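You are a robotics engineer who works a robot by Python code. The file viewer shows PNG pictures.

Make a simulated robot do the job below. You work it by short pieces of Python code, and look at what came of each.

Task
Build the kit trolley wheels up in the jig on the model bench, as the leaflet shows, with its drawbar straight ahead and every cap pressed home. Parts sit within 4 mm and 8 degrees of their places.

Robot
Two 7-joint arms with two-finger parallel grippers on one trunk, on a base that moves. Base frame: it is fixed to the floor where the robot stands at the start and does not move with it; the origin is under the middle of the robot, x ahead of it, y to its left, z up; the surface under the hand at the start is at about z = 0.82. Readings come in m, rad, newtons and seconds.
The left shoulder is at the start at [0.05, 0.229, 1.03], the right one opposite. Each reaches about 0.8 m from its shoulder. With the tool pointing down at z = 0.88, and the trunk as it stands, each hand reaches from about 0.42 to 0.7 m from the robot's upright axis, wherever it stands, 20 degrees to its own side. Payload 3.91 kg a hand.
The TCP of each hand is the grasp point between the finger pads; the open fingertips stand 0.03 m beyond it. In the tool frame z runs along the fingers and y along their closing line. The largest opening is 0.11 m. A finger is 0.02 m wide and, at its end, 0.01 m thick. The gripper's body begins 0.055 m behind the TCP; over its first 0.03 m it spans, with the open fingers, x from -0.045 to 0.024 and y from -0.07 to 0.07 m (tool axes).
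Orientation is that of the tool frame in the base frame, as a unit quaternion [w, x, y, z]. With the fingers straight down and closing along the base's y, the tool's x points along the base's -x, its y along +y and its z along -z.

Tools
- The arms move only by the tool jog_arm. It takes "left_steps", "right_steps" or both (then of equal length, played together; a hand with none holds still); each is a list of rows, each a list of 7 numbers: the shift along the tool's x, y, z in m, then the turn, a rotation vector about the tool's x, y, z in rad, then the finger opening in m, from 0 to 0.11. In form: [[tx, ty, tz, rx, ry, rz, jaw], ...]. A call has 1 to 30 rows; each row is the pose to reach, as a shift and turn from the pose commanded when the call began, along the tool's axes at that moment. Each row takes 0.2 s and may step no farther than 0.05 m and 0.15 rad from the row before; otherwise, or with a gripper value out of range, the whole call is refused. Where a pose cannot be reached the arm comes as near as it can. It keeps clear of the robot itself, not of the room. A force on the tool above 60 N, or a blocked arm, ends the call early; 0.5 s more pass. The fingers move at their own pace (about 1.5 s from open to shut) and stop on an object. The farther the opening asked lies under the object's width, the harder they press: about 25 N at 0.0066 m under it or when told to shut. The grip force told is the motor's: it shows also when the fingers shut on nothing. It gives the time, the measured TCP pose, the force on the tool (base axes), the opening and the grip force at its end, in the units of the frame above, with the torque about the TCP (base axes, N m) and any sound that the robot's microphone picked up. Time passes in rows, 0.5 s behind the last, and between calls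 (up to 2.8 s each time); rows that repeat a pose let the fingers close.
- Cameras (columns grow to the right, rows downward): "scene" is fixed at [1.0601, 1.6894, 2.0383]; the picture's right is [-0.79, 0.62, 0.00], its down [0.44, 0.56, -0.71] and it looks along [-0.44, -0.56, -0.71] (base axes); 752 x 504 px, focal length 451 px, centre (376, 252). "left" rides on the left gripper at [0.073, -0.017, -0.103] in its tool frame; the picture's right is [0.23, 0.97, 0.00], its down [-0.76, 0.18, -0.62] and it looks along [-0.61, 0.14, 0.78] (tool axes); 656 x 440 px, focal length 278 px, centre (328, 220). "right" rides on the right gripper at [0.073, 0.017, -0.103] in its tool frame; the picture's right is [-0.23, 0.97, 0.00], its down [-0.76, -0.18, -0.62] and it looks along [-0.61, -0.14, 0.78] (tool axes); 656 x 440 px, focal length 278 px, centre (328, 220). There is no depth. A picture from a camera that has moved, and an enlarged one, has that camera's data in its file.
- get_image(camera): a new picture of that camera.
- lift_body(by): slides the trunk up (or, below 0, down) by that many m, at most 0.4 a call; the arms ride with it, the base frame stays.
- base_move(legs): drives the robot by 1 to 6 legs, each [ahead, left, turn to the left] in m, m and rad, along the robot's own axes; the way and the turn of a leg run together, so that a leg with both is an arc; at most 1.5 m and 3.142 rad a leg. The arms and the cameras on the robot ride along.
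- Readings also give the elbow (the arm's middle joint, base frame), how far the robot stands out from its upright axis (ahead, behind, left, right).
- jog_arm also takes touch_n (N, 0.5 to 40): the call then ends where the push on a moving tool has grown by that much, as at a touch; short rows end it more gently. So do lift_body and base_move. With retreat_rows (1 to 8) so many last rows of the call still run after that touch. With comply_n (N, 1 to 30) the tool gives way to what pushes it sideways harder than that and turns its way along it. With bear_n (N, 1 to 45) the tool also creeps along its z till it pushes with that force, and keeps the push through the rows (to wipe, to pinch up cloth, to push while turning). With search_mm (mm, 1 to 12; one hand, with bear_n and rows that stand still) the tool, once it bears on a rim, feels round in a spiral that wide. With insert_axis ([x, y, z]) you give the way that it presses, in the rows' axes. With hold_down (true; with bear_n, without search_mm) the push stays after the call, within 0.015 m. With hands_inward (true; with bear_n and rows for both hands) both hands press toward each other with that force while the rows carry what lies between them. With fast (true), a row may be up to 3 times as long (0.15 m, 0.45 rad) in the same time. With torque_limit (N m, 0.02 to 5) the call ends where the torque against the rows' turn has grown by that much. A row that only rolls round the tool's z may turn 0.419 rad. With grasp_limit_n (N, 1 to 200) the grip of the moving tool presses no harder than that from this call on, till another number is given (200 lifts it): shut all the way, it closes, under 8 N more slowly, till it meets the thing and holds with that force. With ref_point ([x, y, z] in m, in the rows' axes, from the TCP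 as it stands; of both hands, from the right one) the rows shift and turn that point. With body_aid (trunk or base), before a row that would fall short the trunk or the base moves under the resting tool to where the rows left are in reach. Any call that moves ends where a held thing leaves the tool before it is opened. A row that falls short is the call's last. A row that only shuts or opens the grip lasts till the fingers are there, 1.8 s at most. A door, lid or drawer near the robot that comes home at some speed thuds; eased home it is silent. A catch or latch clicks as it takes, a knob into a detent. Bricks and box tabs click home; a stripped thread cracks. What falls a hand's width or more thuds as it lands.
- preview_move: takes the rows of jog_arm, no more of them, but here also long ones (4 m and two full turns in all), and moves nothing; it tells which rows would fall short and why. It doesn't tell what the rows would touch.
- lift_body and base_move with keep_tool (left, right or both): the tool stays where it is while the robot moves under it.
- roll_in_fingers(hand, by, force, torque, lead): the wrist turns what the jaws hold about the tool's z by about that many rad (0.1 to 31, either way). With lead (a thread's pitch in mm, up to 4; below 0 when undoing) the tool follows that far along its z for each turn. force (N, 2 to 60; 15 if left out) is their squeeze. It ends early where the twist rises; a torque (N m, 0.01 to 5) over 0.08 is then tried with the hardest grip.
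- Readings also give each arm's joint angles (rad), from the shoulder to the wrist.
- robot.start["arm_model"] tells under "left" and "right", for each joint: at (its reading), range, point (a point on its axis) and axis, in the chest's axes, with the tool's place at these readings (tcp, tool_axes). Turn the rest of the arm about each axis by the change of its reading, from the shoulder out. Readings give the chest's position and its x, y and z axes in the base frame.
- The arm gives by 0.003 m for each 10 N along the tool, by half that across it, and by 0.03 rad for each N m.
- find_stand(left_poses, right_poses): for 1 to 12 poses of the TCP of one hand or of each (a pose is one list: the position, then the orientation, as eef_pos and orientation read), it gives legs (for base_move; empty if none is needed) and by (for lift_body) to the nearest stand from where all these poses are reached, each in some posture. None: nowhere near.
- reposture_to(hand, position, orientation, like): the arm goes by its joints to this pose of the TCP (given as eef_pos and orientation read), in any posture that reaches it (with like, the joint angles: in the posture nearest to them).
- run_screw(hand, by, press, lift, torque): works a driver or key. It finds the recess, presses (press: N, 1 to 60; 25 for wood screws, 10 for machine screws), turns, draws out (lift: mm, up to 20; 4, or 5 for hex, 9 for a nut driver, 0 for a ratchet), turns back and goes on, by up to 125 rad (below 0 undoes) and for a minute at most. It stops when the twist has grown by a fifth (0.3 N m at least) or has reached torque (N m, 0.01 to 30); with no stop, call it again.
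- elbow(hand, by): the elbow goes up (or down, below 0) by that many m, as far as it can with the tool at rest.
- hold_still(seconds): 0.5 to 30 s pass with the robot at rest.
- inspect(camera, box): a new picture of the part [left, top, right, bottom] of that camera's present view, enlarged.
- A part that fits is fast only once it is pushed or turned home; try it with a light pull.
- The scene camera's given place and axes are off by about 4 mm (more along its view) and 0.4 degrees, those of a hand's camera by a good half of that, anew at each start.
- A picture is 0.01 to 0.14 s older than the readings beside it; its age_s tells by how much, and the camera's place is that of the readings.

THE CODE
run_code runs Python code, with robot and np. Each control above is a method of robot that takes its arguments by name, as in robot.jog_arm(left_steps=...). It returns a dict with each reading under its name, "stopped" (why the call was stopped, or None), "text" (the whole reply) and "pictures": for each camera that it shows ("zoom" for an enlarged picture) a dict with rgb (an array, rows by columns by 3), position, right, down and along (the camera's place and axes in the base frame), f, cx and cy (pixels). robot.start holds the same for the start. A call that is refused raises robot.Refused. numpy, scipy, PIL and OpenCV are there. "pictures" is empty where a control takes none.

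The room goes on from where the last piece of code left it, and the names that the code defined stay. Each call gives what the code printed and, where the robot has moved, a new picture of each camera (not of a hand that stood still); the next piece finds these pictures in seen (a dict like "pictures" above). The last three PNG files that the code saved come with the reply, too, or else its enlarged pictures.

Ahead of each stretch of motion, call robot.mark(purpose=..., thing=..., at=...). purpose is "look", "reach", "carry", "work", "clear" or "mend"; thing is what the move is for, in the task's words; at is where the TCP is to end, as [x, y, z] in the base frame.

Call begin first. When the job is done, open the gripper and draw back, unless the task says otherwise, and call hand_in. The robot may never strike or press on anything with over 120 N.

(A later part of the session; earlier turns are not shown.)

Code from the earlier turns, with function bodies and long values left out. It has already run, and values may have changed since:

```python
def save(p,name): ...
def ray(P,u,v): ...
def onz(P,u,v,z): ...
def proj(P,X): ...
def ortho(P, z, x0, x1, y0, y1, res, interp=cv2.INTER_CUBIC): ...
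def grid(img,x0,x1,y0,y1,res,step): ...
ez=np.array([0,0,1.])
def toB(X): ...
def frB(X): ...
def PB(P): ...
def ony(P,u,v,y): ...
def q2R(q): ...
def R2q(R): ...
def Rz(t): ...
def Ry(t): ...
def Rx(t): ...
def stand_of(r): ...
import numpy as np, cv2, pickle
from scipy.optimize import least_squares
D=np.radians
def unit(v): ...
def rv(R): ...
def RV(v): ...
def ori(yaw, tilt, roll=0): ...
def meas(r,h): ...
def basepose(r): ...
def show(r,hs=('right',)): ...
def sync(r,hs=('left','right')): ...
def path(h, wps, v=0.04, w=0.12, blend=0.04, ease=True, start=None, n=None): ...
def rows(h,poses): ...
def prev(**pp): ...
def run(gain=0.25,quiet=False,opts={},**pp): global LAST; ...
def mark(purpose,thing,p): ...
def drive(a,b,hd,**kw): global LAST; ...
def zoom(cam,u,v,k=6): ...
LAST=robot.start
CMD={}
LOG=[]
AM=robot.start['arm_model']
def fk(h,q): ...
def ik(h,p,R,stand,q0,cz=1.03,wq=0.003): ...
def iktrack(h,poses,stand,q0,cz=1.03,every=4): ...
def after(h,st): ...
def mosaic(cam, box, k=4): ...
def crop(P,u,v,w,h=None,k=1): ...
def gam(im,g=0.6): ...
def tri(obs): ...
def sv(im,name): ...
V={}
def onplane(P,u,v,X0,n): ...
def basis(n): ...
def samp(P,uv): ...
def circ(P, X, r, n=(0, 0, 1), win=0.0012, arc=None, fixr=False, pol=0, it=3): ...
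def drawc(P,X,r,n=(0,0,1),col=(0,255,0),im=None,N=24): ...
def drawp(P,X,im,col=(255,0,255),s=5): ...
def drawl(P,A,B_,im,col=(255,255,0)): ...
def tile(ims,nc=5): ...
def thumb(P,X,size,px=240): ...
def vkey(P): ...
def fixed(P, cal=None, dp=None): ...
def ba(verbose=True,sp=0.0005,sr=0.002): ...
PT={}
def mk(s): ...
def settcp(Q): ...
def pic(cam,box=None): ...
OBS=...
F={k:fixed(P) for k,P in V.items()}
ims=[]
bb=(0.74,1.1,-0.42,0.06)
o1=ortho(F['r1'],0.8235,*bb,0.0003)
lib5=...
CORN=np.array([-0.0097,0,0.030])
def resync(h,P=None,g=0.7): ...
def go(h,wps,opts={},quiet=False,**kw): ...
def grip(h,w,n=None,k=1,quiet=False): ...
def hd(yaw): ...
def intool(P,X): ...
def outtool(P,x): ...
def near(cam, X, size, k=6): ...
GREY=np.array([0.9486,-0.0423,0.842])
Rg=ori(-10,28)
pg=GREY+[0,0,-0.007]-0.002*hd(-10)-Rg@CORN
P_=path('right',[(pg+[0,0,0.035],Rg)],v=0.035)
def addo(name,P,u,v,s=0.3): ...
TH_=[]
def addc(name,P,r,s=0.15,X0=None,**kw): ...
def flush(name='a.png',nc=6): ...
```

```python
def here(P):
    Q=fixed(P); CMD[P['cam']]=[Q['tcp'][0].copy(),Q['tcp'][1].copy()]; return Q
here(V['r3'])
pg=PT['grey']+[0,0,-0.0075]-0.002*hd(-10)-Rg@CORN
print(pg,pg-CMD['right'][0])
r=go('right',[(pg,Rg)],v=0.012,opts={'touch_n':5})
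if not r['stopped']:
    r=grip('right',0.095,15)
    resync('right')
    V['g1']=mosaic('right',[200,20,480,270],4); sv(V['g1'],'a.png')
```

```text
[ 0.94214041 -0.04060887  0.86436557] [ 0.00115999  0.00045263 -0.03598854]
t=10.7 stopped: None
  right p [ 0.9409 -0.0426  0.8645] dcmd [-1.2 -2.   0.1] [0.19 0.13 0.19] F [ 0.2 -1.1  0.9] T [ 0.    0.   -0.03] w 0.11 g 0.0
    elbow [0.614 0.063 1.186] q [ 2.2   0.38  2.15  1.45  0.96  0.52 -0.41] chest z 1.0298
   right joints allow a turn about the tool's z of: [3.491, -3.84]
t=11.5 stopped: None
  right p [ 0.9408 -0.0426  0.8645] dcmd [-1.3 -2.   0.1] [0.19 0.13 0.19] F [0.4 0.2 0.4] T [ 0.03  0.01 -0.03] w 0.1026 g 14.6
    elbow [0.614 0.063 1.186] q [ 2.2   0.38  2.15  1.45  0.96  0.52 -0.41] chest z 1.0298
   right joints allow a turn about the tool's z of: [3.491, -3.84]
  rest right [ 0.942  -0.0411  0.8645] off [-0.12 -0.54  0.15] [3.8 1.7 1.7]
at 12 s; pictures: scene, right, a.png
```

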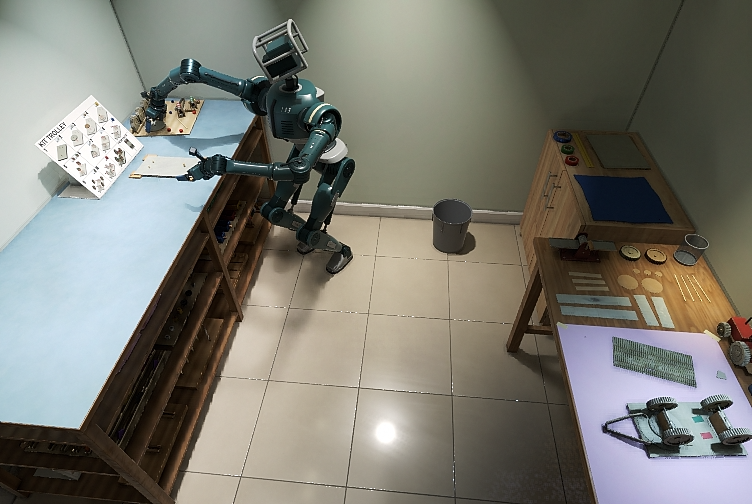

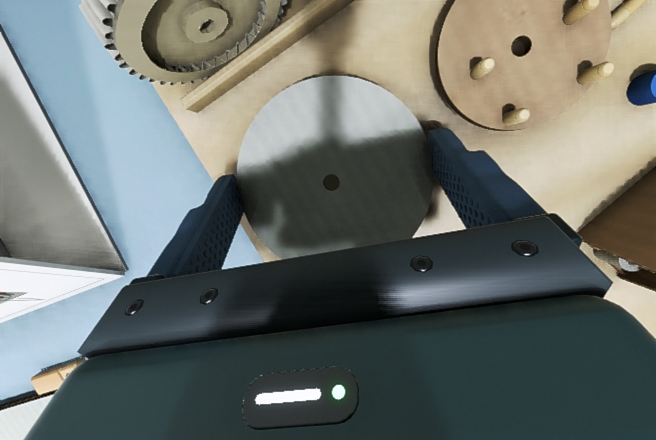

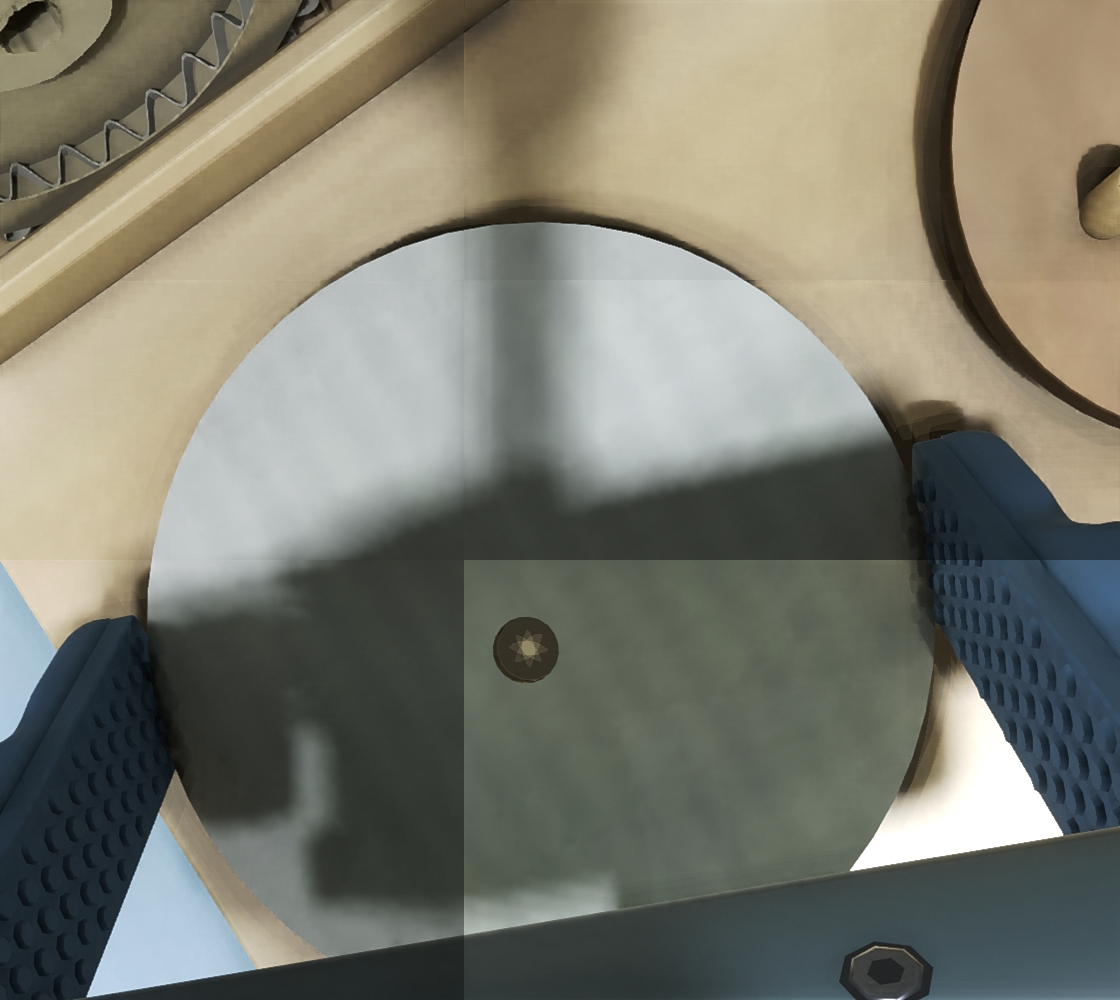

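```python
Q=fixed(V['g1']); X,r_,e,_=circ(Q,PT['grey'],0.052,win=0.002); print(X,r_,e); X2,r2_,e,_=circ(Q,X,0.0043); print(X2,r2_)
held=intool(Q,X2); heldn=Q['tcp'][1].T@ez; print('held',held,heldn)
F={k:fixed(P) for k,P in V.items()}
KING=np.array([0.6645,0.287,0.828])
def heighton(P,u,v,X):
    d=ray(P,u,v); t=((X-P['position'])[:2]@d[:2])/(d[:2]@d[:2]); return P['position']+t*d
print('tip',heighton(F['l2'],677,543,KING))
Rp=ori(25,28)
ph=np.array([0.6645,0.287,0.850+0.006+0.010])-Rp@held
mark('carry','grey disc',ph-[0,0,0.031])
c=CMD['right'][0]
P_=path('right',[(c+[0,0,0.04],None),([0.87,0.0,0.93],ori(0,28)),(ph+[0.01,-0.02,0.03],Rp),(ph,Rp)],blend=0.03); print(len(P_),prev(right=P_))
r=run(gain=0,right=P_); resync('right')
V['g2']=mosaic('right',[200,20,480,270],4); sv(V['g2'],'a.png')
V['l2b']=mosaic('left',[350,40,510,185],6); sv(V['l2b'],'b.png')
```

```text
[ 0.94933218 -0.04209732  0.84082327] 0.05197412270967066 0.030766994348724385
[ 0.94926999 -0.04207797  0.84082327] 0.004333238795251455
held [-0.00462497 -0.00024835  0.02435825] [ 0.46743875 -0.00346463 -0.88401867]
tip [0.66413079 0.28669355 0.84812576]
15 right hand would fall short: row 12, 13, 14, 15 (row 12: the arm would meet the robot's body; short by 0.037 m and 0.052 rad; another posture of the arm reaches the last pose; with body_aid the robot looks for a place from which the rows are in reach)
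t=14.3 stopped: None
  right p [0.7165 0.2016 0.9236] dcmd [ 58.6 -82.   33.9] [-0.24  0.22 -5.92] F [-0.7  0.3 -0.1] T [ 0.01 -0.01  0.01] w 0.1026 g 14.5
    elbow [0.387 0.146 1.266] q [ 2.56 -0.37  2.56  2.05  1.08  0.45 -0.52] chest z 1.0305
   right hand out of reach, approached as far as the arm can: row 12 (row 12: the arm would meet the robot's body; short by 0.039 m and 0.052 rad) | right joints allow a turn about the tool's z of: [0.0, -2.443]
  rest right [0.7164 0.2031 0.9226] off [-0.06  1.4  -1.02] [ 0.   0.6 -0.6]
at 14 s; pictures: scene, right, a.png, b.png
```

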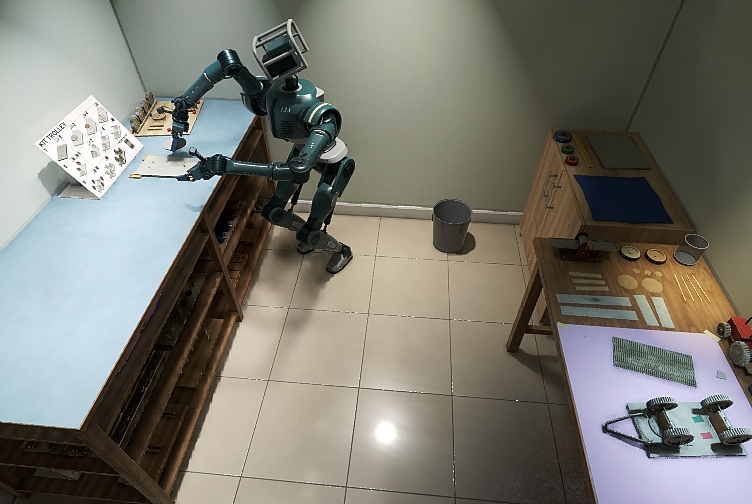

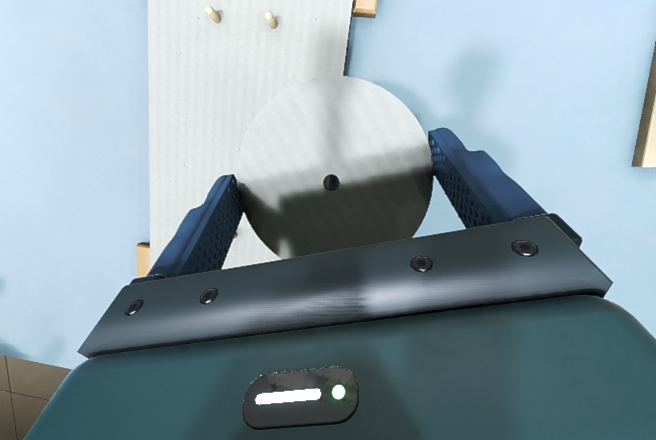

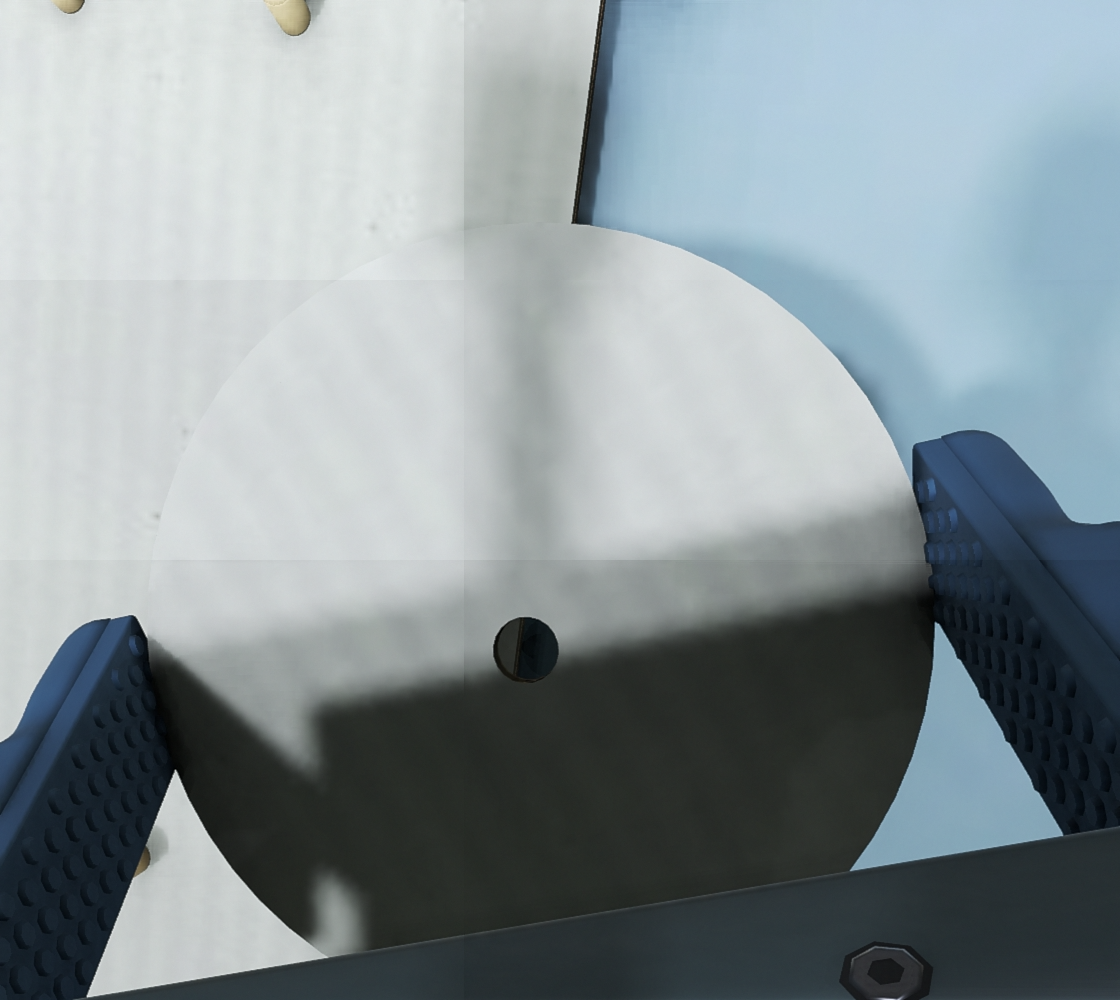

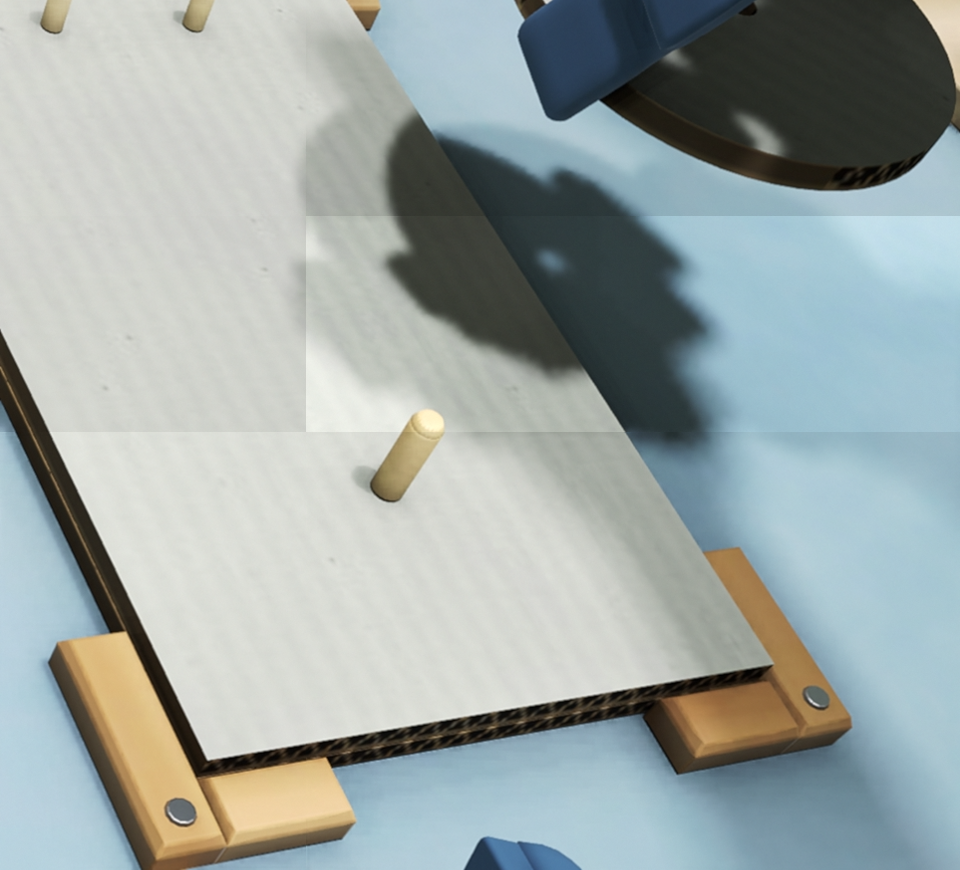

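```python
def stand_now():
    c=basepose(LAST); return (c[0],c[1],np.degrees(c[2]))
def swivel(h,q):
    _,_,pts=fk(h,q); S,E,W=pts[1],pts[3],pts[5]; u=unit(W-S); dn=unit(-ez+u[2]*u); out=np.cross(dn,u)*(1 if h=='right' else -1)*-1
    e=E-S; return np.degrees(np.arctan2(e@out,e@dn))
def ik_sw(h,p,R,stand,sw,cz=1.03,q0=None):
    Rb=Rz(D(stand[2])); pc=Rb.T@(np.array(p)-[stand[0],stand[1],cz]); Rc=Rb.T@R
    lo,hi=np.array(AM[h]['range']).T; best=None
    def f(q):
        a,b,_=fk(h,q); return np.r_[a-pc,0.2*rv(b@Rc.T),0.0005*((swivel(h,q)-sw+180)%360-180)]
    s_=1 if h=='right' else -1
    for q0_ in ([q0] if q0 is not None else [])+[[1.2,0.8,s_*1.0,1.2,s_*0.8,0.8,0],[0.8,0.3,0,1.2,0,0.5,0],[2,1,s_*1.8,1.2,s_*0.8,0.8,0],[1.0,0.8,0,1.2,s_*1.5,0.8,s_*1.5],[1.0,0.8,0,1.2,s_*1.5,0.8,-s_*1.5]]:
        s=least_squares(f,np.clip(q0_,lo+0.03,hi-0.03),bounds=(lo+0.02,hi-0.02),max_nfev=60)
        if best is None or s.cost<best.cost: best=s
        if s.cost<1e-7: break
    el=Rb@fk(h,best.x)[2][3]+[stand[0],stand[1],cz]
    return best.x,np.sqrt(2*best.cost),el
st=stand_now(); print(st, swivel('right',LAST['right_joint angles']), swivel('left',V and LOG[0]['left_joint angles']))
for nm,p,R in(('king',ph,Rp),('brown',[0.968,-0.143,0.865],ori(0,28)),('yellow',[0.861,-0.335,0.855],ori(-90,20))):
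    print(nm)
    for sw in(30,60,90,120,150):
        q,e,el=ik_sw('right',p,R,st,sw); print('  ',sw,np.round(q,2),'%.4f'%e,np.round(el,2))
```

```text
(np.float64(0.15374571406930856), np.float64(0.03698804408614248), np.float64(54.98391704466264)) 145.7513445706643 -77.45051659930014
king
   30 [ 0.71 -0.38  0.26  2.    2.39  1.99 -0.1 ] 0.0054 [0.4  0.18 0.82]
   60 [ 0.71 -0.38  0.27  1.99  2.4   1.99 -0.1 ] 0.0175 [0.4  0.18 0.82]
   90 [ 0.72 -0.38  0.28  1.99  2.4   1.99 -0.1 ] 0.0321 [0.4  0.18 0.82]
   120 [ 0.72 -0.38  0.29  1.99  2.4   1.99 -0.11] 0.0469 [0.4  0.18 0.83]
   150 [ 2.4   0.65 -2.55  1.98 -1.64  1.03  1.69] 0.0397 [ 0.62 -0.01  1.2 ]
brown
   30 [ 0.89  0.67  1.08  1.26  2.76  1.69 -0.45] 0.0000 [ 0.65 -0.02  0.89]
   60 [ 1.23  0.56  1.31  1.26  2.33  1.51 -0.71] 0.0000 [0.66 0.04 0.95]
   90 [ 1.58  0.52  1.57  1.26  1.94  1.25 -0.88] 0.0000 [0.66 0.06 1.03]
   120 [ 1.92  0.55  1.82  1.26  1.54  0.94 -0.93] 0.0000 [0.65 0.04 1.11]
   150 [ 2.27  0.66  2.05  1.26  1.03  0.64 -0.81] 0.0000 [ 0.64 -0.02  1.17]
yellow
   30 [0.76 0.9  1.29 1.13 2.27 1.82 0.74] 0.0000 [ 0.65 -0.1   0.91]
   60 [1.17 0.84 1.42 1.13 1.81 1.57 0.61] 0.0000 [ 0.67 -0.05  0.96]
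   90 [1.58 0.82 1.56 1.13 1.37 1.29 0.61] 0.0000 [ 0.68 -0.03  1.03]
   120 [1.98 0.84 1.71 1.13 0.87 1.03 0.74] 0.0000 [ 0.67 -0.05  1.1 ]
   150 [2.4  0.89 1.84 1.13 0.26 0.88 1.03] 0.0000 [ 0.65 -0.1   1.16]
at 14 s; pictures: none, as the robot has not moved
```

```python
for nm,p,R in(('now',*CMD['right']),('king',ph,Rp),('king0',ph,ori(-8,28)),('brown',[0.968,-0.143,0.865],ori(0,28)),('yellow',[0.861,-0.335,0.855],ori(-90,20))):
    print(nm)
    for sw in(-30,-60,-90,-120,-150,-180):
        q,e,el=ik_sw('right',p,R,st,sw); print('  ',sw,np.round(q,2),'%.4f'%e,np.round(el,2))
```

```text
now
   -30 [ 0.87  1.01 -0.49  2.04 -2.23  1.99  1.17] 0.0146 [ 0.66 -0.08  0.93]
   -60 [ 0.91  1.02 -0.54  2.04 -2.21  1.99  1.19] 0.0000 [ 0.67 -0.08  0.94]
   -90 [ 1.86  1.24 -1.7   2.04 -1.9   1.59  1.41] 0.0000 [ 0.67 -0.12  1.06]
   -120 [ 2.55  1.05 -2.55  2.04 -1.71  1.26  1.49] 0.0038 [ 0.65 -0.12  1.16]
   -150 [ 2.54  1.04 -2.55  2.03 -1.7   1.26  1.49] 0.0186 [ 0.65 -0.11  1.16]
   -180 [ 2.55 -0.36  2.55  2.04  1.09  0.47 -0.54] 0.0173 [0.39 0.15 1.27]
king
   -30 [ 0.95  0.76 -0.69  2.   -2.38  1.99  1.23] 0.0136 [ 0.65 -0.01  0.91]
   -60 [ 1.02  0.79 -0.78  1.99 -2.33  1.97  1.28] 0.0000 [ 0.66 -0.01  0.92]
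   -90 [ 1.65  0.97 -1.57  1.99 -2.    1.6   1.53] 0.0000 [ 0.68 -0.04  1.04]
   -120 [ 2.28  0.79 -2.36  1.99 -1.74  1.17  1.67] 0.0000 [ 0.65 -0.03  1.17]
   -150 [ 2.4   0.67 -2.55  1.99 -1.66  1.02  1.69] 0.0099 [ 0.63 -0.01  1.2 ]
   -180 [ 2.4   0.66 -2.55  1.99 -1.65  1.03  1.69] 0.0248 [ 0.62 -0.01  1.2 ]
king0
   -30 [ 1.39  0.79 -1.26  1.84 -2.1   1.99  1.97] 0.0244 [0.67 0.02 1.  ]
   -60 [ 1.42  0.79 -1.29  1.83 -2.08  1.99  1.98] 0.0097 [0.67 0.02 1.  ]
   -90 [ 1.63  0.8  -1.56  1.83 -1.94  1.86  2.06] 0.0000 [0.67 0.01 1.04]
   -120 [ 2.15  0.67 -2.25  1.83 -1.62  1.45  2.14] 0.0000 [0.64 0.02 1.16]
   -150 [ 2.34  0.49 -2.55  1.83 -1.44  1.2   2.13] 0.0062 [0.6  0.04 1.21]
   -180 [ 2.34  0.48 -2.55  1.83 -1.43  1.21  2.14] 0.0212 [0.6  0.04 1.21]
brown
   -30 [ 0.17  1.04  0.76  1.26 -2.6   1.64  0.16] 0.0000 [ 0.62 -0.18  0.89]
   -60 [-0.37  1.26  0.82  1.26 -2.19  1.43  0.38] 0.0000 [ 0.61 -0.24  0.95]
   -90 [-1.13  1.38  1.26  1.26 -1.91  1.23  0.49] 0.0042 [ 0.6  -0.26  1.01]
   -120 [ 0.36  1.89 -0.81  1.26 -1.38  0.83  0.53] 0.0000 [ 0.61 -0.24  1.11]
   -150 [-0.16  2.11 -0.77  1.26 -0.78  0.56  0.3 ] 0.0000 [ 0.62 -0.18  1.17]
   -180 [ 2.61  0.83  2.25  1.26  0.18  0.46 -0.32] 0.0000 [ 0.63 -0.1   1.19]
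yellow
   -30 [-0.27  1.1   1.21  1.13  0.29 -1.99 -1.81] 0.0022 [ 0.59 -0.24  0.91]
   -60 [-0.83  1.18  1.33  1.13 -2.38  1.87  1.56] 0.0000 [ 0.57 -0.28  0.96]
   -90 [-1.13  1.2   1.42  1.13 -2.18  1.78  1.64] 0.0087 [ 0.57 -0.29  0.99]
   -120 [-1.13  1.21  1.41  1.12 -2.18  1.77  1.65] 0.0236 [ 0.57 -0.29  0.99]
   -150 [ 2.95  1.01  1.95  1.12 -0.57  0.94  1.48] 0.0115 [ 0.61 -0.18  1.18]
   -180 [ 2.84  0.98  1.93  1.13 -0.41  0.9   1.4 ] 0.0000 [ 0.62 -0.16  1.18]
at 14 s; pictures: none, as the robot has not moved
```

```python
def ok(**pp):
    t=prev(**pp)
    if 'every row is in reach' not in t: print('PREVIEW:',t); return False
    return True
def go(h,wps,opts={},quiet=False,**kw):
    P_=path(h,wps,**kw)
    if not ok(**{h:P_}): raise RuntimeError('preview failed')
    return run(gain=0,opts=opts,quiet=quiet,**{h:P_})
for yaw in(70,85,100,115):
    Rp=ori(yaw,28); ph=np.array([0.6645,0.287,0.8485+0.006+0.008])-Rp@held
    P_=path('right',[(ph+[0.01,-0.02,0.02],ori(yaw-8,28)),(ph,Rp),(ph-[0,0,0.03],Rp)],blend=0.02); print(yaw,len(P_),prev(right=P_))
    iktrack('right',P_,st,LAST['right_joint angles'],every=30)
```

```text
70 11 right hand would fall short: row 2, 3, 4, 5, 6, 7, 8, 9, 10, 11 (row 2: the arm would meet the robot's body; short by 0.006 m and 0.07 rad; another posture of the arm reaches the last pose; with body_aid the robot looks for a place from which the rows are in reach)
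0 [0.714 0.205 0.922] err 0.0000 [ 2.55 -0.38  2.55  2.05  1.14  0.48 -0.6 ] elbow [0.39 0.15 1.26]
3 [0.697 0.228 0.916] err 0.0025 [ 2.54 -0.38  2.55  2.06  1.37  0.58 -1.07] elbow [0.39 0.15 1.26]
4 [0.691 0.236 0.913] err 0.0030 [ 2.53 -0.38  2.55  2.06  1.42  0.62 -1.2 ] elbow [0.39 0.16 1.26]
5 [0.684 0.244 0.911] err 0.0032 [ 2.52 -0.38  2.55  2.05  1.46  0.67 -1.33] elbow [0.39 0.16 1.26]
6 [0.678 0.252 0.908] err 0.0032 [ 2.5  -0.38  2.55  2.05  1.49  0.72 -1.43] elbow [0.39 0.16 1.25]
7 [0.671 0.262 0.903] err 0.0037 [ 2.48 -0.38  2.55  2.03  1.51  0.77 -1.54] elbow [0.39 0.16 1.25]
8 [0.664 0.276 0.888] err 0.0062 [ 2.42 -0.38  2.55  2.    1.56  0.82 -1.64] elbow [0.4  0.17 1.24]
9 [0.662 0.28  0.868] err 0.0071 [ 2.36 -0.38  2.55  1.99  1.63  0.83 -1.72] elbow [0.41 0.18 1.23]
10 [0.662 0.28  0.856] err 0.0071 [ 2.33 -0.38  2.55  1.99  1.67  0.83 -1.75] elbow [0.41 0.19 1.22]
85 13 every row is in reach
0 [0.715 0.205 0.922] err 0.0000 [ 2.55 -0.37  2.55  2.05  1.13  0.47 -0.6 ] elbow [0.39 0.15 1.26]
12 [0.664 0.28  0.856] err 0.0000 [ 2.32 -0.32  2.55  1.95  1.59  0.9  -1.95] elbow [0.43 0.18 1.22]
100 15 every row is in reach
0 [0.715 0.204 0.922] err 0.0000 [ 2.55 -0.37  2.55  2.05  1.13  0.47 -0.61] elbow [0.39 0.15 1.26]
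14 [0.666 0.28  0.856] err 0.0000 [ 2.31 -0.23  2.55  1.86  1.44  0.98 -2.11] elbow [0.46 0.18 1.22]
115 17 every row is in reach
0 [0.715 0.204 0.922] err 0.0000 [ 2.55 -0.37  2.55  2.05  1.13  0.47 -0.61] elbow [0.39 0.15 1.26]
16 [0.668 0.28  0.856] err 0.0000 [ 2.28 -0.17  2.55  1.76  1.3   1.08 -2.25] elbow [0.48 0.17 1.22]
at 14 s; pictures: scene
```

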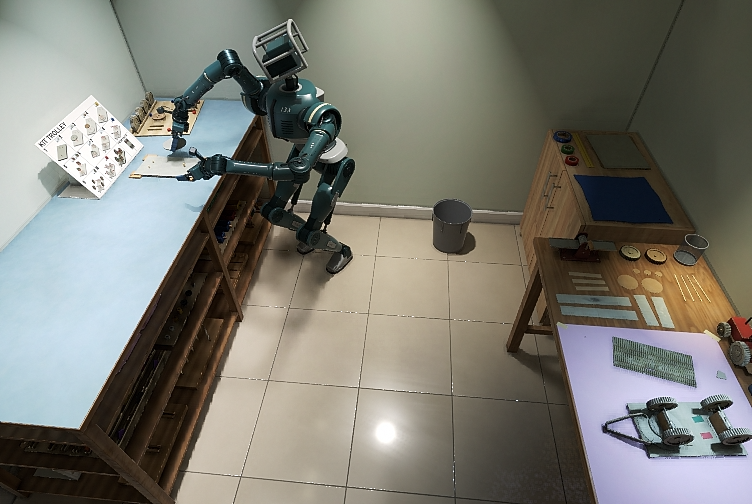

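```python
V['g2b']=mosaic('right',[185,0,400,74],6)
Rp=ori(100,28); ph=np.array([0.6645,0.287,0.8485+0.006+0.008])-Rp@held
mark('carry','grey disc',ph-[0,0,0.027])
r=go('right',[(ph+[0.01,-0.02,0.02],ori(92,28)),(ph,Rp)],blend=0.02); resync('right')
V['g3']=mosaic('right',[280,147,389,220],6); V['g3w']=mosaic('right',[0,0,656,300],2); sv(V['g3w'],'c.png')
Q=fixed(V['g3']); im=gam(Q['rgb'],0.5)
drawc(Q,outtool(Q,held),0.0043,im=im); drawp(Q,KING+[0,0,0.020],im); sv(im,'a.png')
V['l2c']=mosaic('left',[350,40,510,185],6); sv(V['l2c'],'b.png')
```

```text
t=17.5 stopped: None
  right p [0.6659 0.2775 0.8874] dcmd [-0.1 -2.4  1.2] [ 0.01 -0.17  0.12] F [0.2 0.1 0.6] T [-0.01  0.01  0.01] w 0.1026 g 14.6
    elbow [0.45  0.155 1.244] q [ 2.4  -0.22  2.57  1.87  1.34  0.97 -2.04] chest z 1.0301
   right joints allow a turn about the tool's z of: [2.967, -0.873]
  rest right [0.6661 0.2781 0.8873] off [ 0.05 -1.7   1.08] [-0.4 -4.9  1.3]
at 17 s; pictures: scene, right, c.png, a.png, b.png
```

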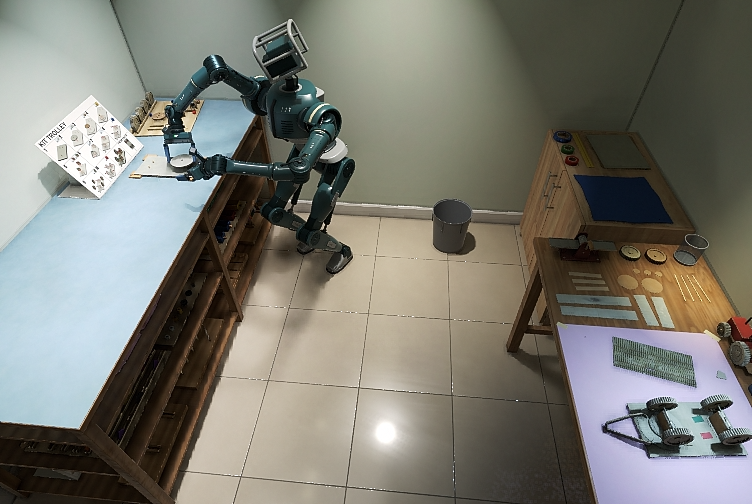

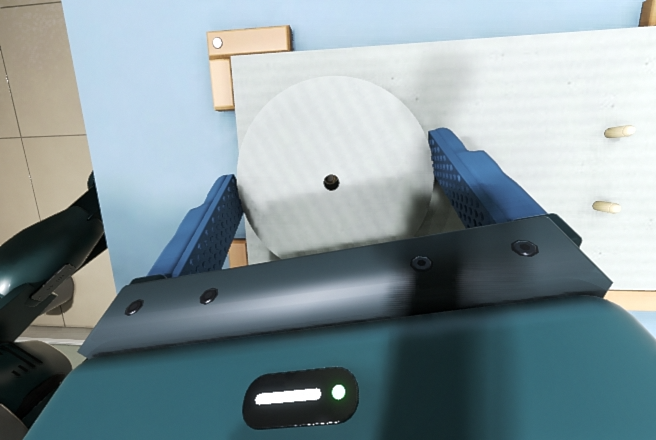

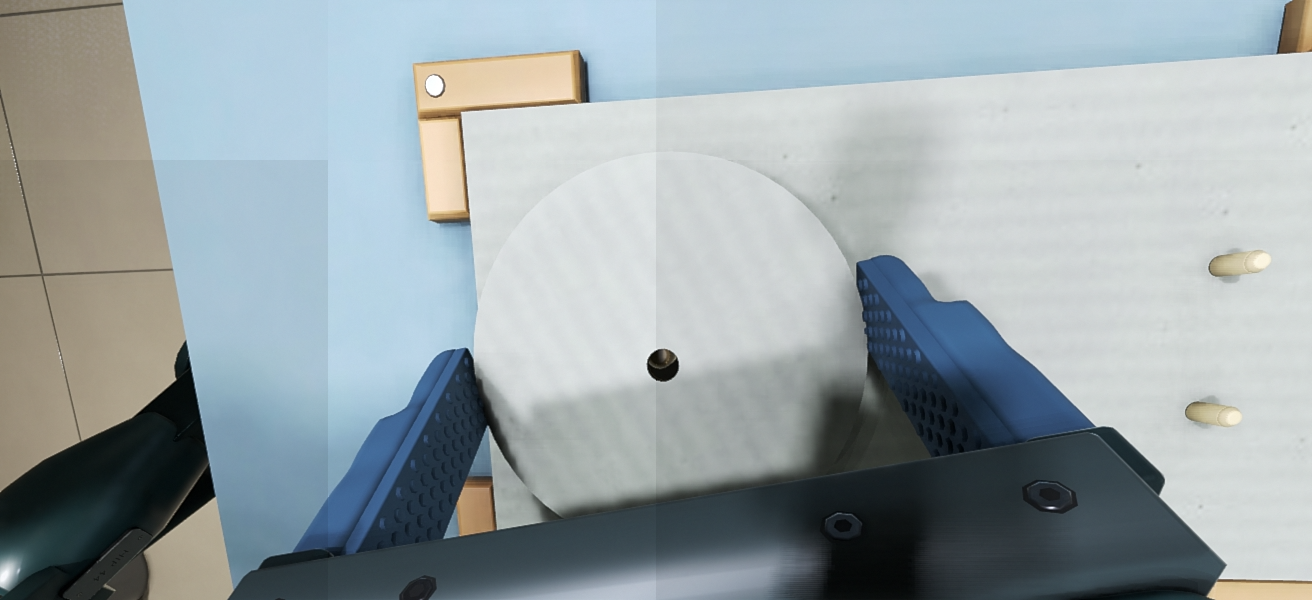

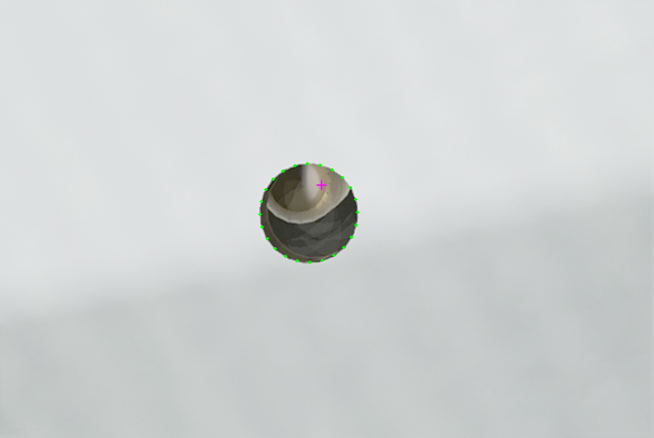

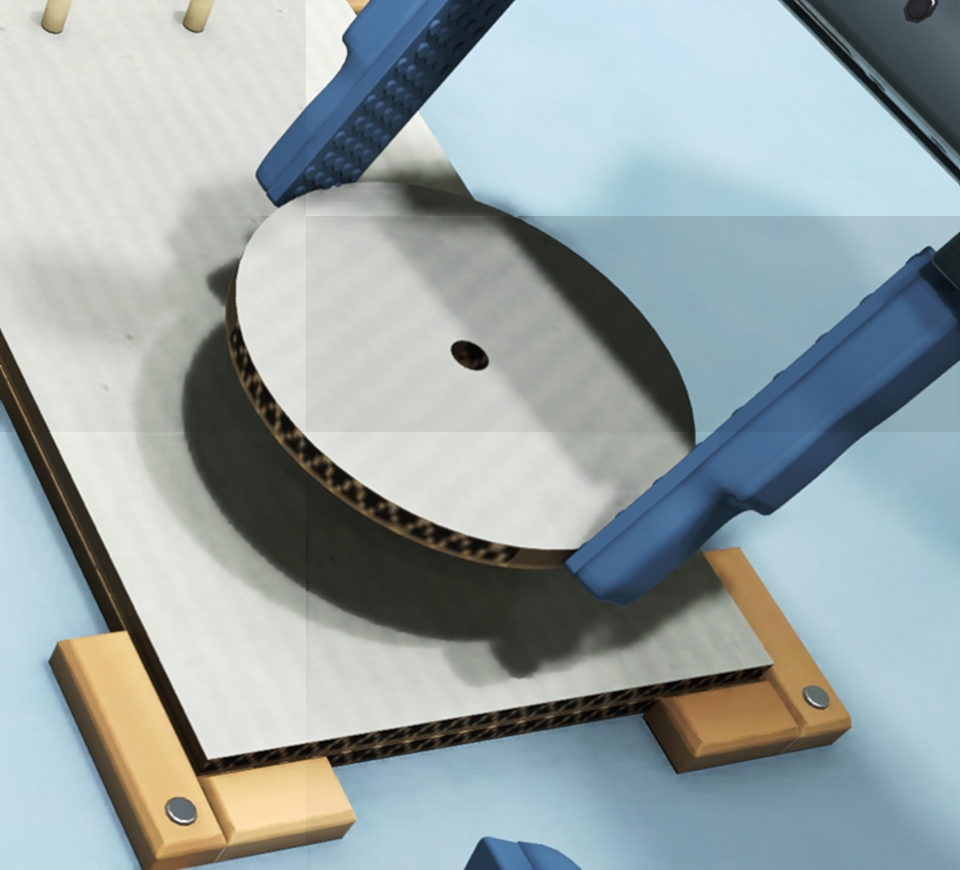

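```python
V['g3a']=mosaic('right',[190,15,299,88],6); V['g3b']=mosaic('right',[547,110,656,230],6)
PT['king']=np.array([0.6643,0.287,0.846]); PT['heldg']=outtool(fixed(V['g3']),held)
addc('king',V['l2b'],0.0037,win=0.001,s=0.3,arc=lambda d:d@hd(-35)>-0.3)
addc('king',V['g3'],0.0037,win=0.001,X0=onz(fixed(V['g3']),303,172,0.846),arc=lambda d:d@hd(100)<-0.45)
addc('heldg',V['g3'],0.0043); addc('heldg',V['l2c'],0.0043,win=0.002)
addc('sFL',V['g3a'],0.0037,win=0.002); addc('sFL',V['l2b'],0.0037,win=0.001); addc('sFL',V['l1'],0.0037,win=0.001)
addc('sFR',V['l2b'],0.0037,win=0.001); addc('sFR',V['l1'],0.0037,win=0.001)
for v in('l1','l2','r2c'): addc('sRR',V[v],0.0037,win=0.001)
for v in('l2','r2c'): addc('sRL',V[v],0.0037,win=0.001)
flush()
sv(tile([V['g3a']['rgb'],V['g3b']['rgb']],2),'b.png'); sv(V['g2b'],'c.png')
```

```text
king [0.663  0.2876 0.846 ] dia 8.14 0.11
king [0.6632 0.288  0.846 ] dia 8.46 0.08
heldg [0.6647 0.2853 0.8636] dia 8.60 0.02
heldg [0.6669 0.2838 0.8636] dia 6.59 0.21
sFL [0.5919 0.3711 0.8263] dia 6.54 0.06
sFL [0.5936 0.3701 0.8263] dia 6.71 0.06
sFL [0.5927 0.3725 0.8263] dia 6.26 0.07
sFR [0.5925 0.2051 0.8261] dia 8.80 0.11
sFR [0.5922 0.2044 0.8261] dia 6.29 0.06
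sRR [0.8845 0.2031 0.826 ] dia 6.76 0.06
sRR [0.8834 0.203  0.826 ] dia 6.62 0.09
sRR [0.8839 0.2029 0.826 ] dia 6.08 0.06
sRL [0.8844 0.3707 0.8259] dia 6.82 0.1
sRL [0.8842 0.371  0.8259] dia 6.04 0.09
at 17 s; pictures: a.png, b.png, c.png
```

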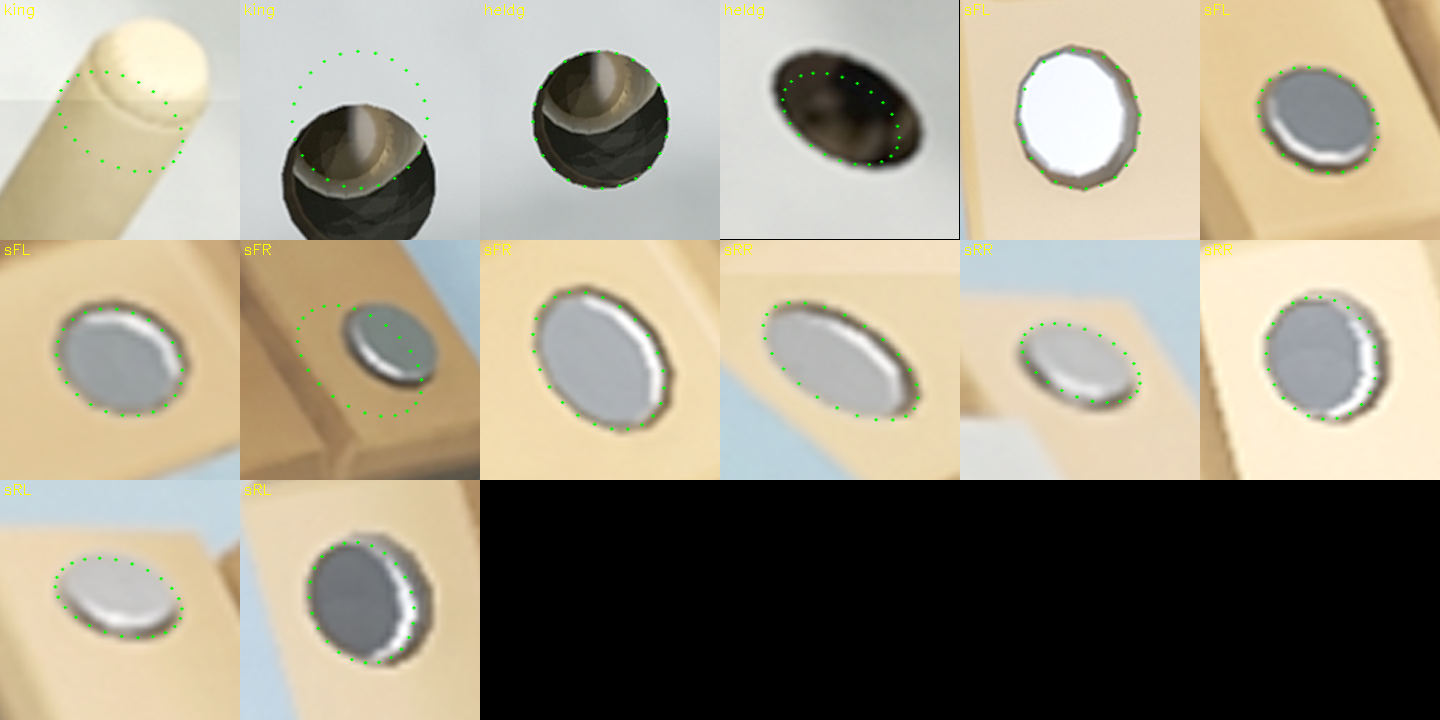

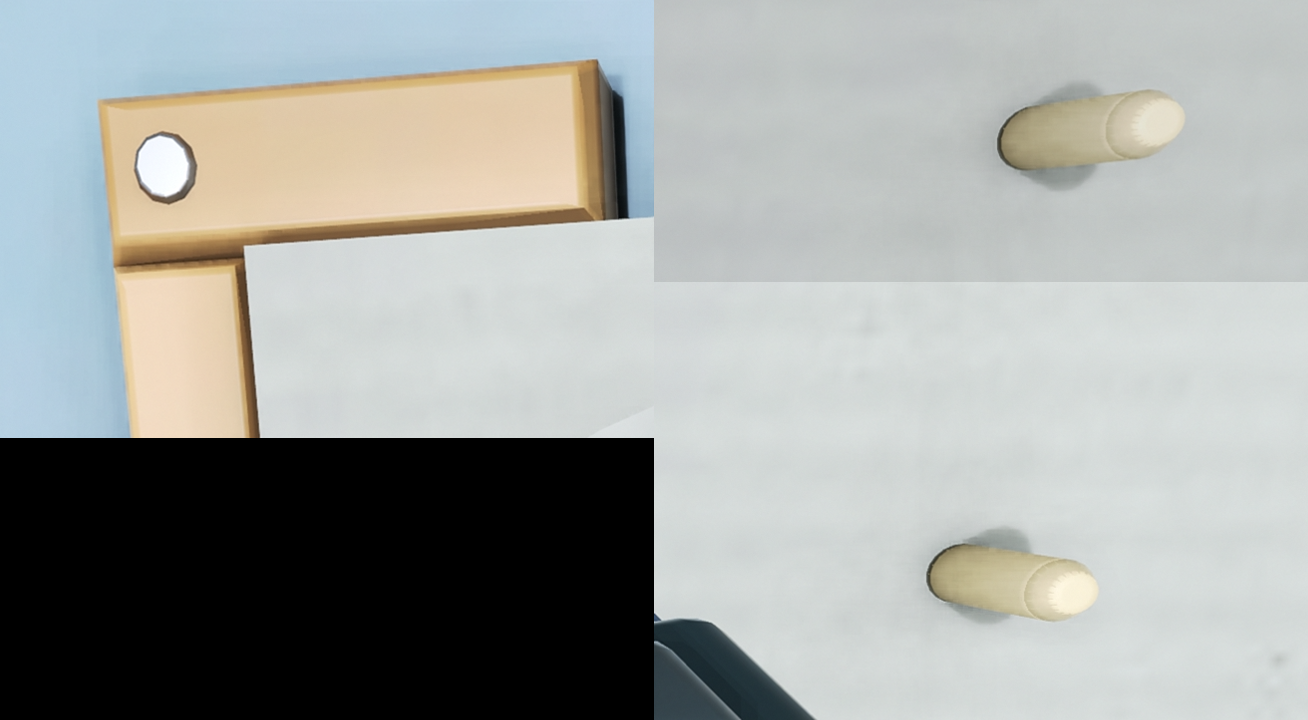

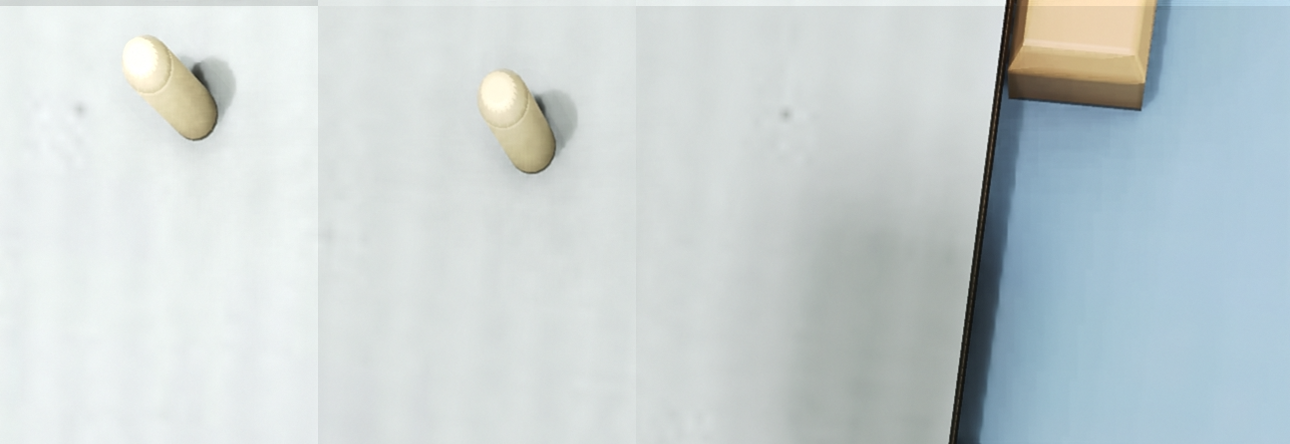

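```python
def seed(P,u,v,X,n=(0,0,1)): return onplane(fixed(P),u,v,X,unit(n))
addc('king',V['l2b'],0.004,win=0.0006,s=0.3,X0=seed(V['l2b'],426,428,PT['king']),fixr=True,arc=lambda d:d@hd(-35)<0.2)
addc('king',V['g3'],0.004,win=0.0008,X0=onz(fixed(V['g3']),306,174,0.846),arc=lambda d:d@hd(100)<-0.45,fixr=True)
addc('heldg',V['l2c'],0.0043,win=0.0008,X0=seed(V['l2c'],469,355,PT['heldg']))
addc('sFR',V['l2b'],0.0033,win=0.0006,X0=seed(V['l2b'],816,697,PT['sFR']))
addo('pFL',V['g3a'],244,246,0.15); addo('pFL',V['l2b'],205,761,0.2); addo('pFR',V['l2b'],773,665,0.2)
addo('pinL',V['g3b'],504,120,0.4); addo('pinR',V['g3b'],420,592,0.4); addo('pinL',V['g2b'],142,58,0.4); addo('pinR',V['g2b'],500,92,0.4)
addo('dot1',V['g2b'],786,114,0.2); addo('dot1',V['r2c'],577,462,0.3); addo('dot1',V['l2'],674,347,0.6)
OBS[:]=[o for o in OBS if o[0]!='dot1']
flush(); ba(['king','heldg','pinL','pinR','pFL','pFR','pRR','pRL','sFL','sFR','grey','brownh'])
Q=fixed(V['g3']); Xk=onz(Q,*[o[2:4] for o in OBS if o[0]=='king' and o[1] is V['g3']][0],PT['king'][2]); Xh,_,_,_=circ(Q,outtool(Q,held),0.0043)
print(Xk,Xh,PT['heldg'],intool(Q,PT['heldg']),held)
```

```text
king [0.6657 0.2845 0.846 ] dia 8.00 0.1
king [0.6631 0.2876 0.846 ] dia 8.00 0.13
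heldg [0.6675 0.2831 0.8636] dia 8.16 0.07
sFR [0.5935 0.2015 0.8261] dia 6.28 0.08
cost 26.1 n 86 finger [-0.38  0.04 -0.36]
left [ 0.19 -0.77 -2.66  2.52  0.21  0.88] +- [0.58 0.3  0.8  1.32 1.67 1.28]
right [-2.13 -1.24 -1.04  2.6  -4.32  1.63] +- [0.58 0.31 0.75 1.56 1.86 1.13]
scene [ 0. -0.  0.  0. -0.  0.] +- [5. 5. 5. 7. 7. 7.]
dp max [0.51 0.34 0.57 1.98 1.65 1.65]
brownh   [ 0.9748 -0.1443  0.8423] [0.6 0.4 1.1] [0.7, 0.5, 0.1]
grey     [ 0.9492 -0.042   0.8421] [0.5 0.4 1.2] [0.4, 0.5, 0.1]
heldg    [0.6651 0.2856 0.8662] [0.4 0.3 1.1] [0.0, 0.0]
king     [0.6634 0.2879 0.8478] [0.4 0.3 0.8] [1.4, 0.3]
pFL      [0.6008 0.363  0.8299] [0.4 0.3 0.7] [0.4, 1.3]
pFR      [0.6008 0.2131 0.8292] [0.4 0.5 0.8] [0.1, 0.4, 0.2]
pRL      [0.8748 0.3613 0.8295] [0.7 0.6 0.9] [0.0, 0.0]
pRR      [0.8742 0.2119 0.8292] [0.6 0.5 0.9] [2.2, 2.1, 1.4]
pinL     [0.8231 0.3081 0.8426] [0.6 0.4 0.9] [1.2, 0.5, 0.5, 0.3, 0.1]
pinR     [0.8228 0.2661 0.8428] [0.5 0.4 0.9] [0.9, 0.5, 0.2, 0.4, 0.5]
sFL      [0.5921 0.3718 0.8274] [0.4 0.3 0.7] [0.3, 0.2, 0.4, 0.4]
sFR      [0.5919 0.2039 0.8272] [0.4 0.4 0.8] [0.4, 0.0, 0.1]
[0.66346016 0.28791281 0.84782318] [0.66486339 0.28544089 0.86393823] [0.66507252 0.28558129 0.86618371] [-0.00364836 -0.00002627  0.02233572] [-0.00462497 -0.00024835  0.02435825]
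at 17 s; pictures: a.png
```

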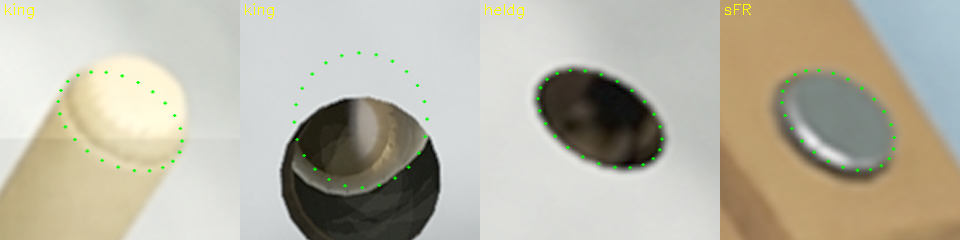

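```python
here(V['g3']); c=CMD['right'][0]
d=np.r_[(Xk-PT['heldg'])[:2],0]; print(d)
r=go('right',[(c+d+[0,0,-0.004],None),(c+d+[0,0,-0.031],None)],v=0.004,blend=0.001,opts={'touch_n':4})
resync('right')
sv(tile([gam(pic('right',[280,147,389,220])['rgb']),pic('left',[360,70,490,157])['rgb']],2),'a.png')
```

```text
[-0.00161236  0.00233152  0.        ]
t=19.8 stopped: stopped in row 9 (right hand): the force on the tool changed by as much as was asked; the commanded pose now lies on the row's line, as far along as the tool got
  right p [0.6644 0.2805 0.8631] dcmd [-0.2 -0.2  6.5] [0.   0.25 0.1 ] F [-0.6  0.2  1.1] T [ 0.02  0.06 -0.04] w 0.1026 g 14.0
    elbow [0.457 0.168 1.231] q [ 2.34 -0.22  2.57  1.87  1.41  0.96 -2.1 ] chest z 1.0306
   right joints allow a turn about the tool's z of: [5.061, -0.873] | stopped in row 9 (right hand): the force on the tool changed by as much as was asked; the commanded pose now lies on the row's line, as far along as the tool got
  rest right [0.6639 0.28   0.8627] off [-0.5  -0.54 -0.39] [-1.3 -1.4 -0.9]
at 20 s; pictures: scene, right, a.png
```

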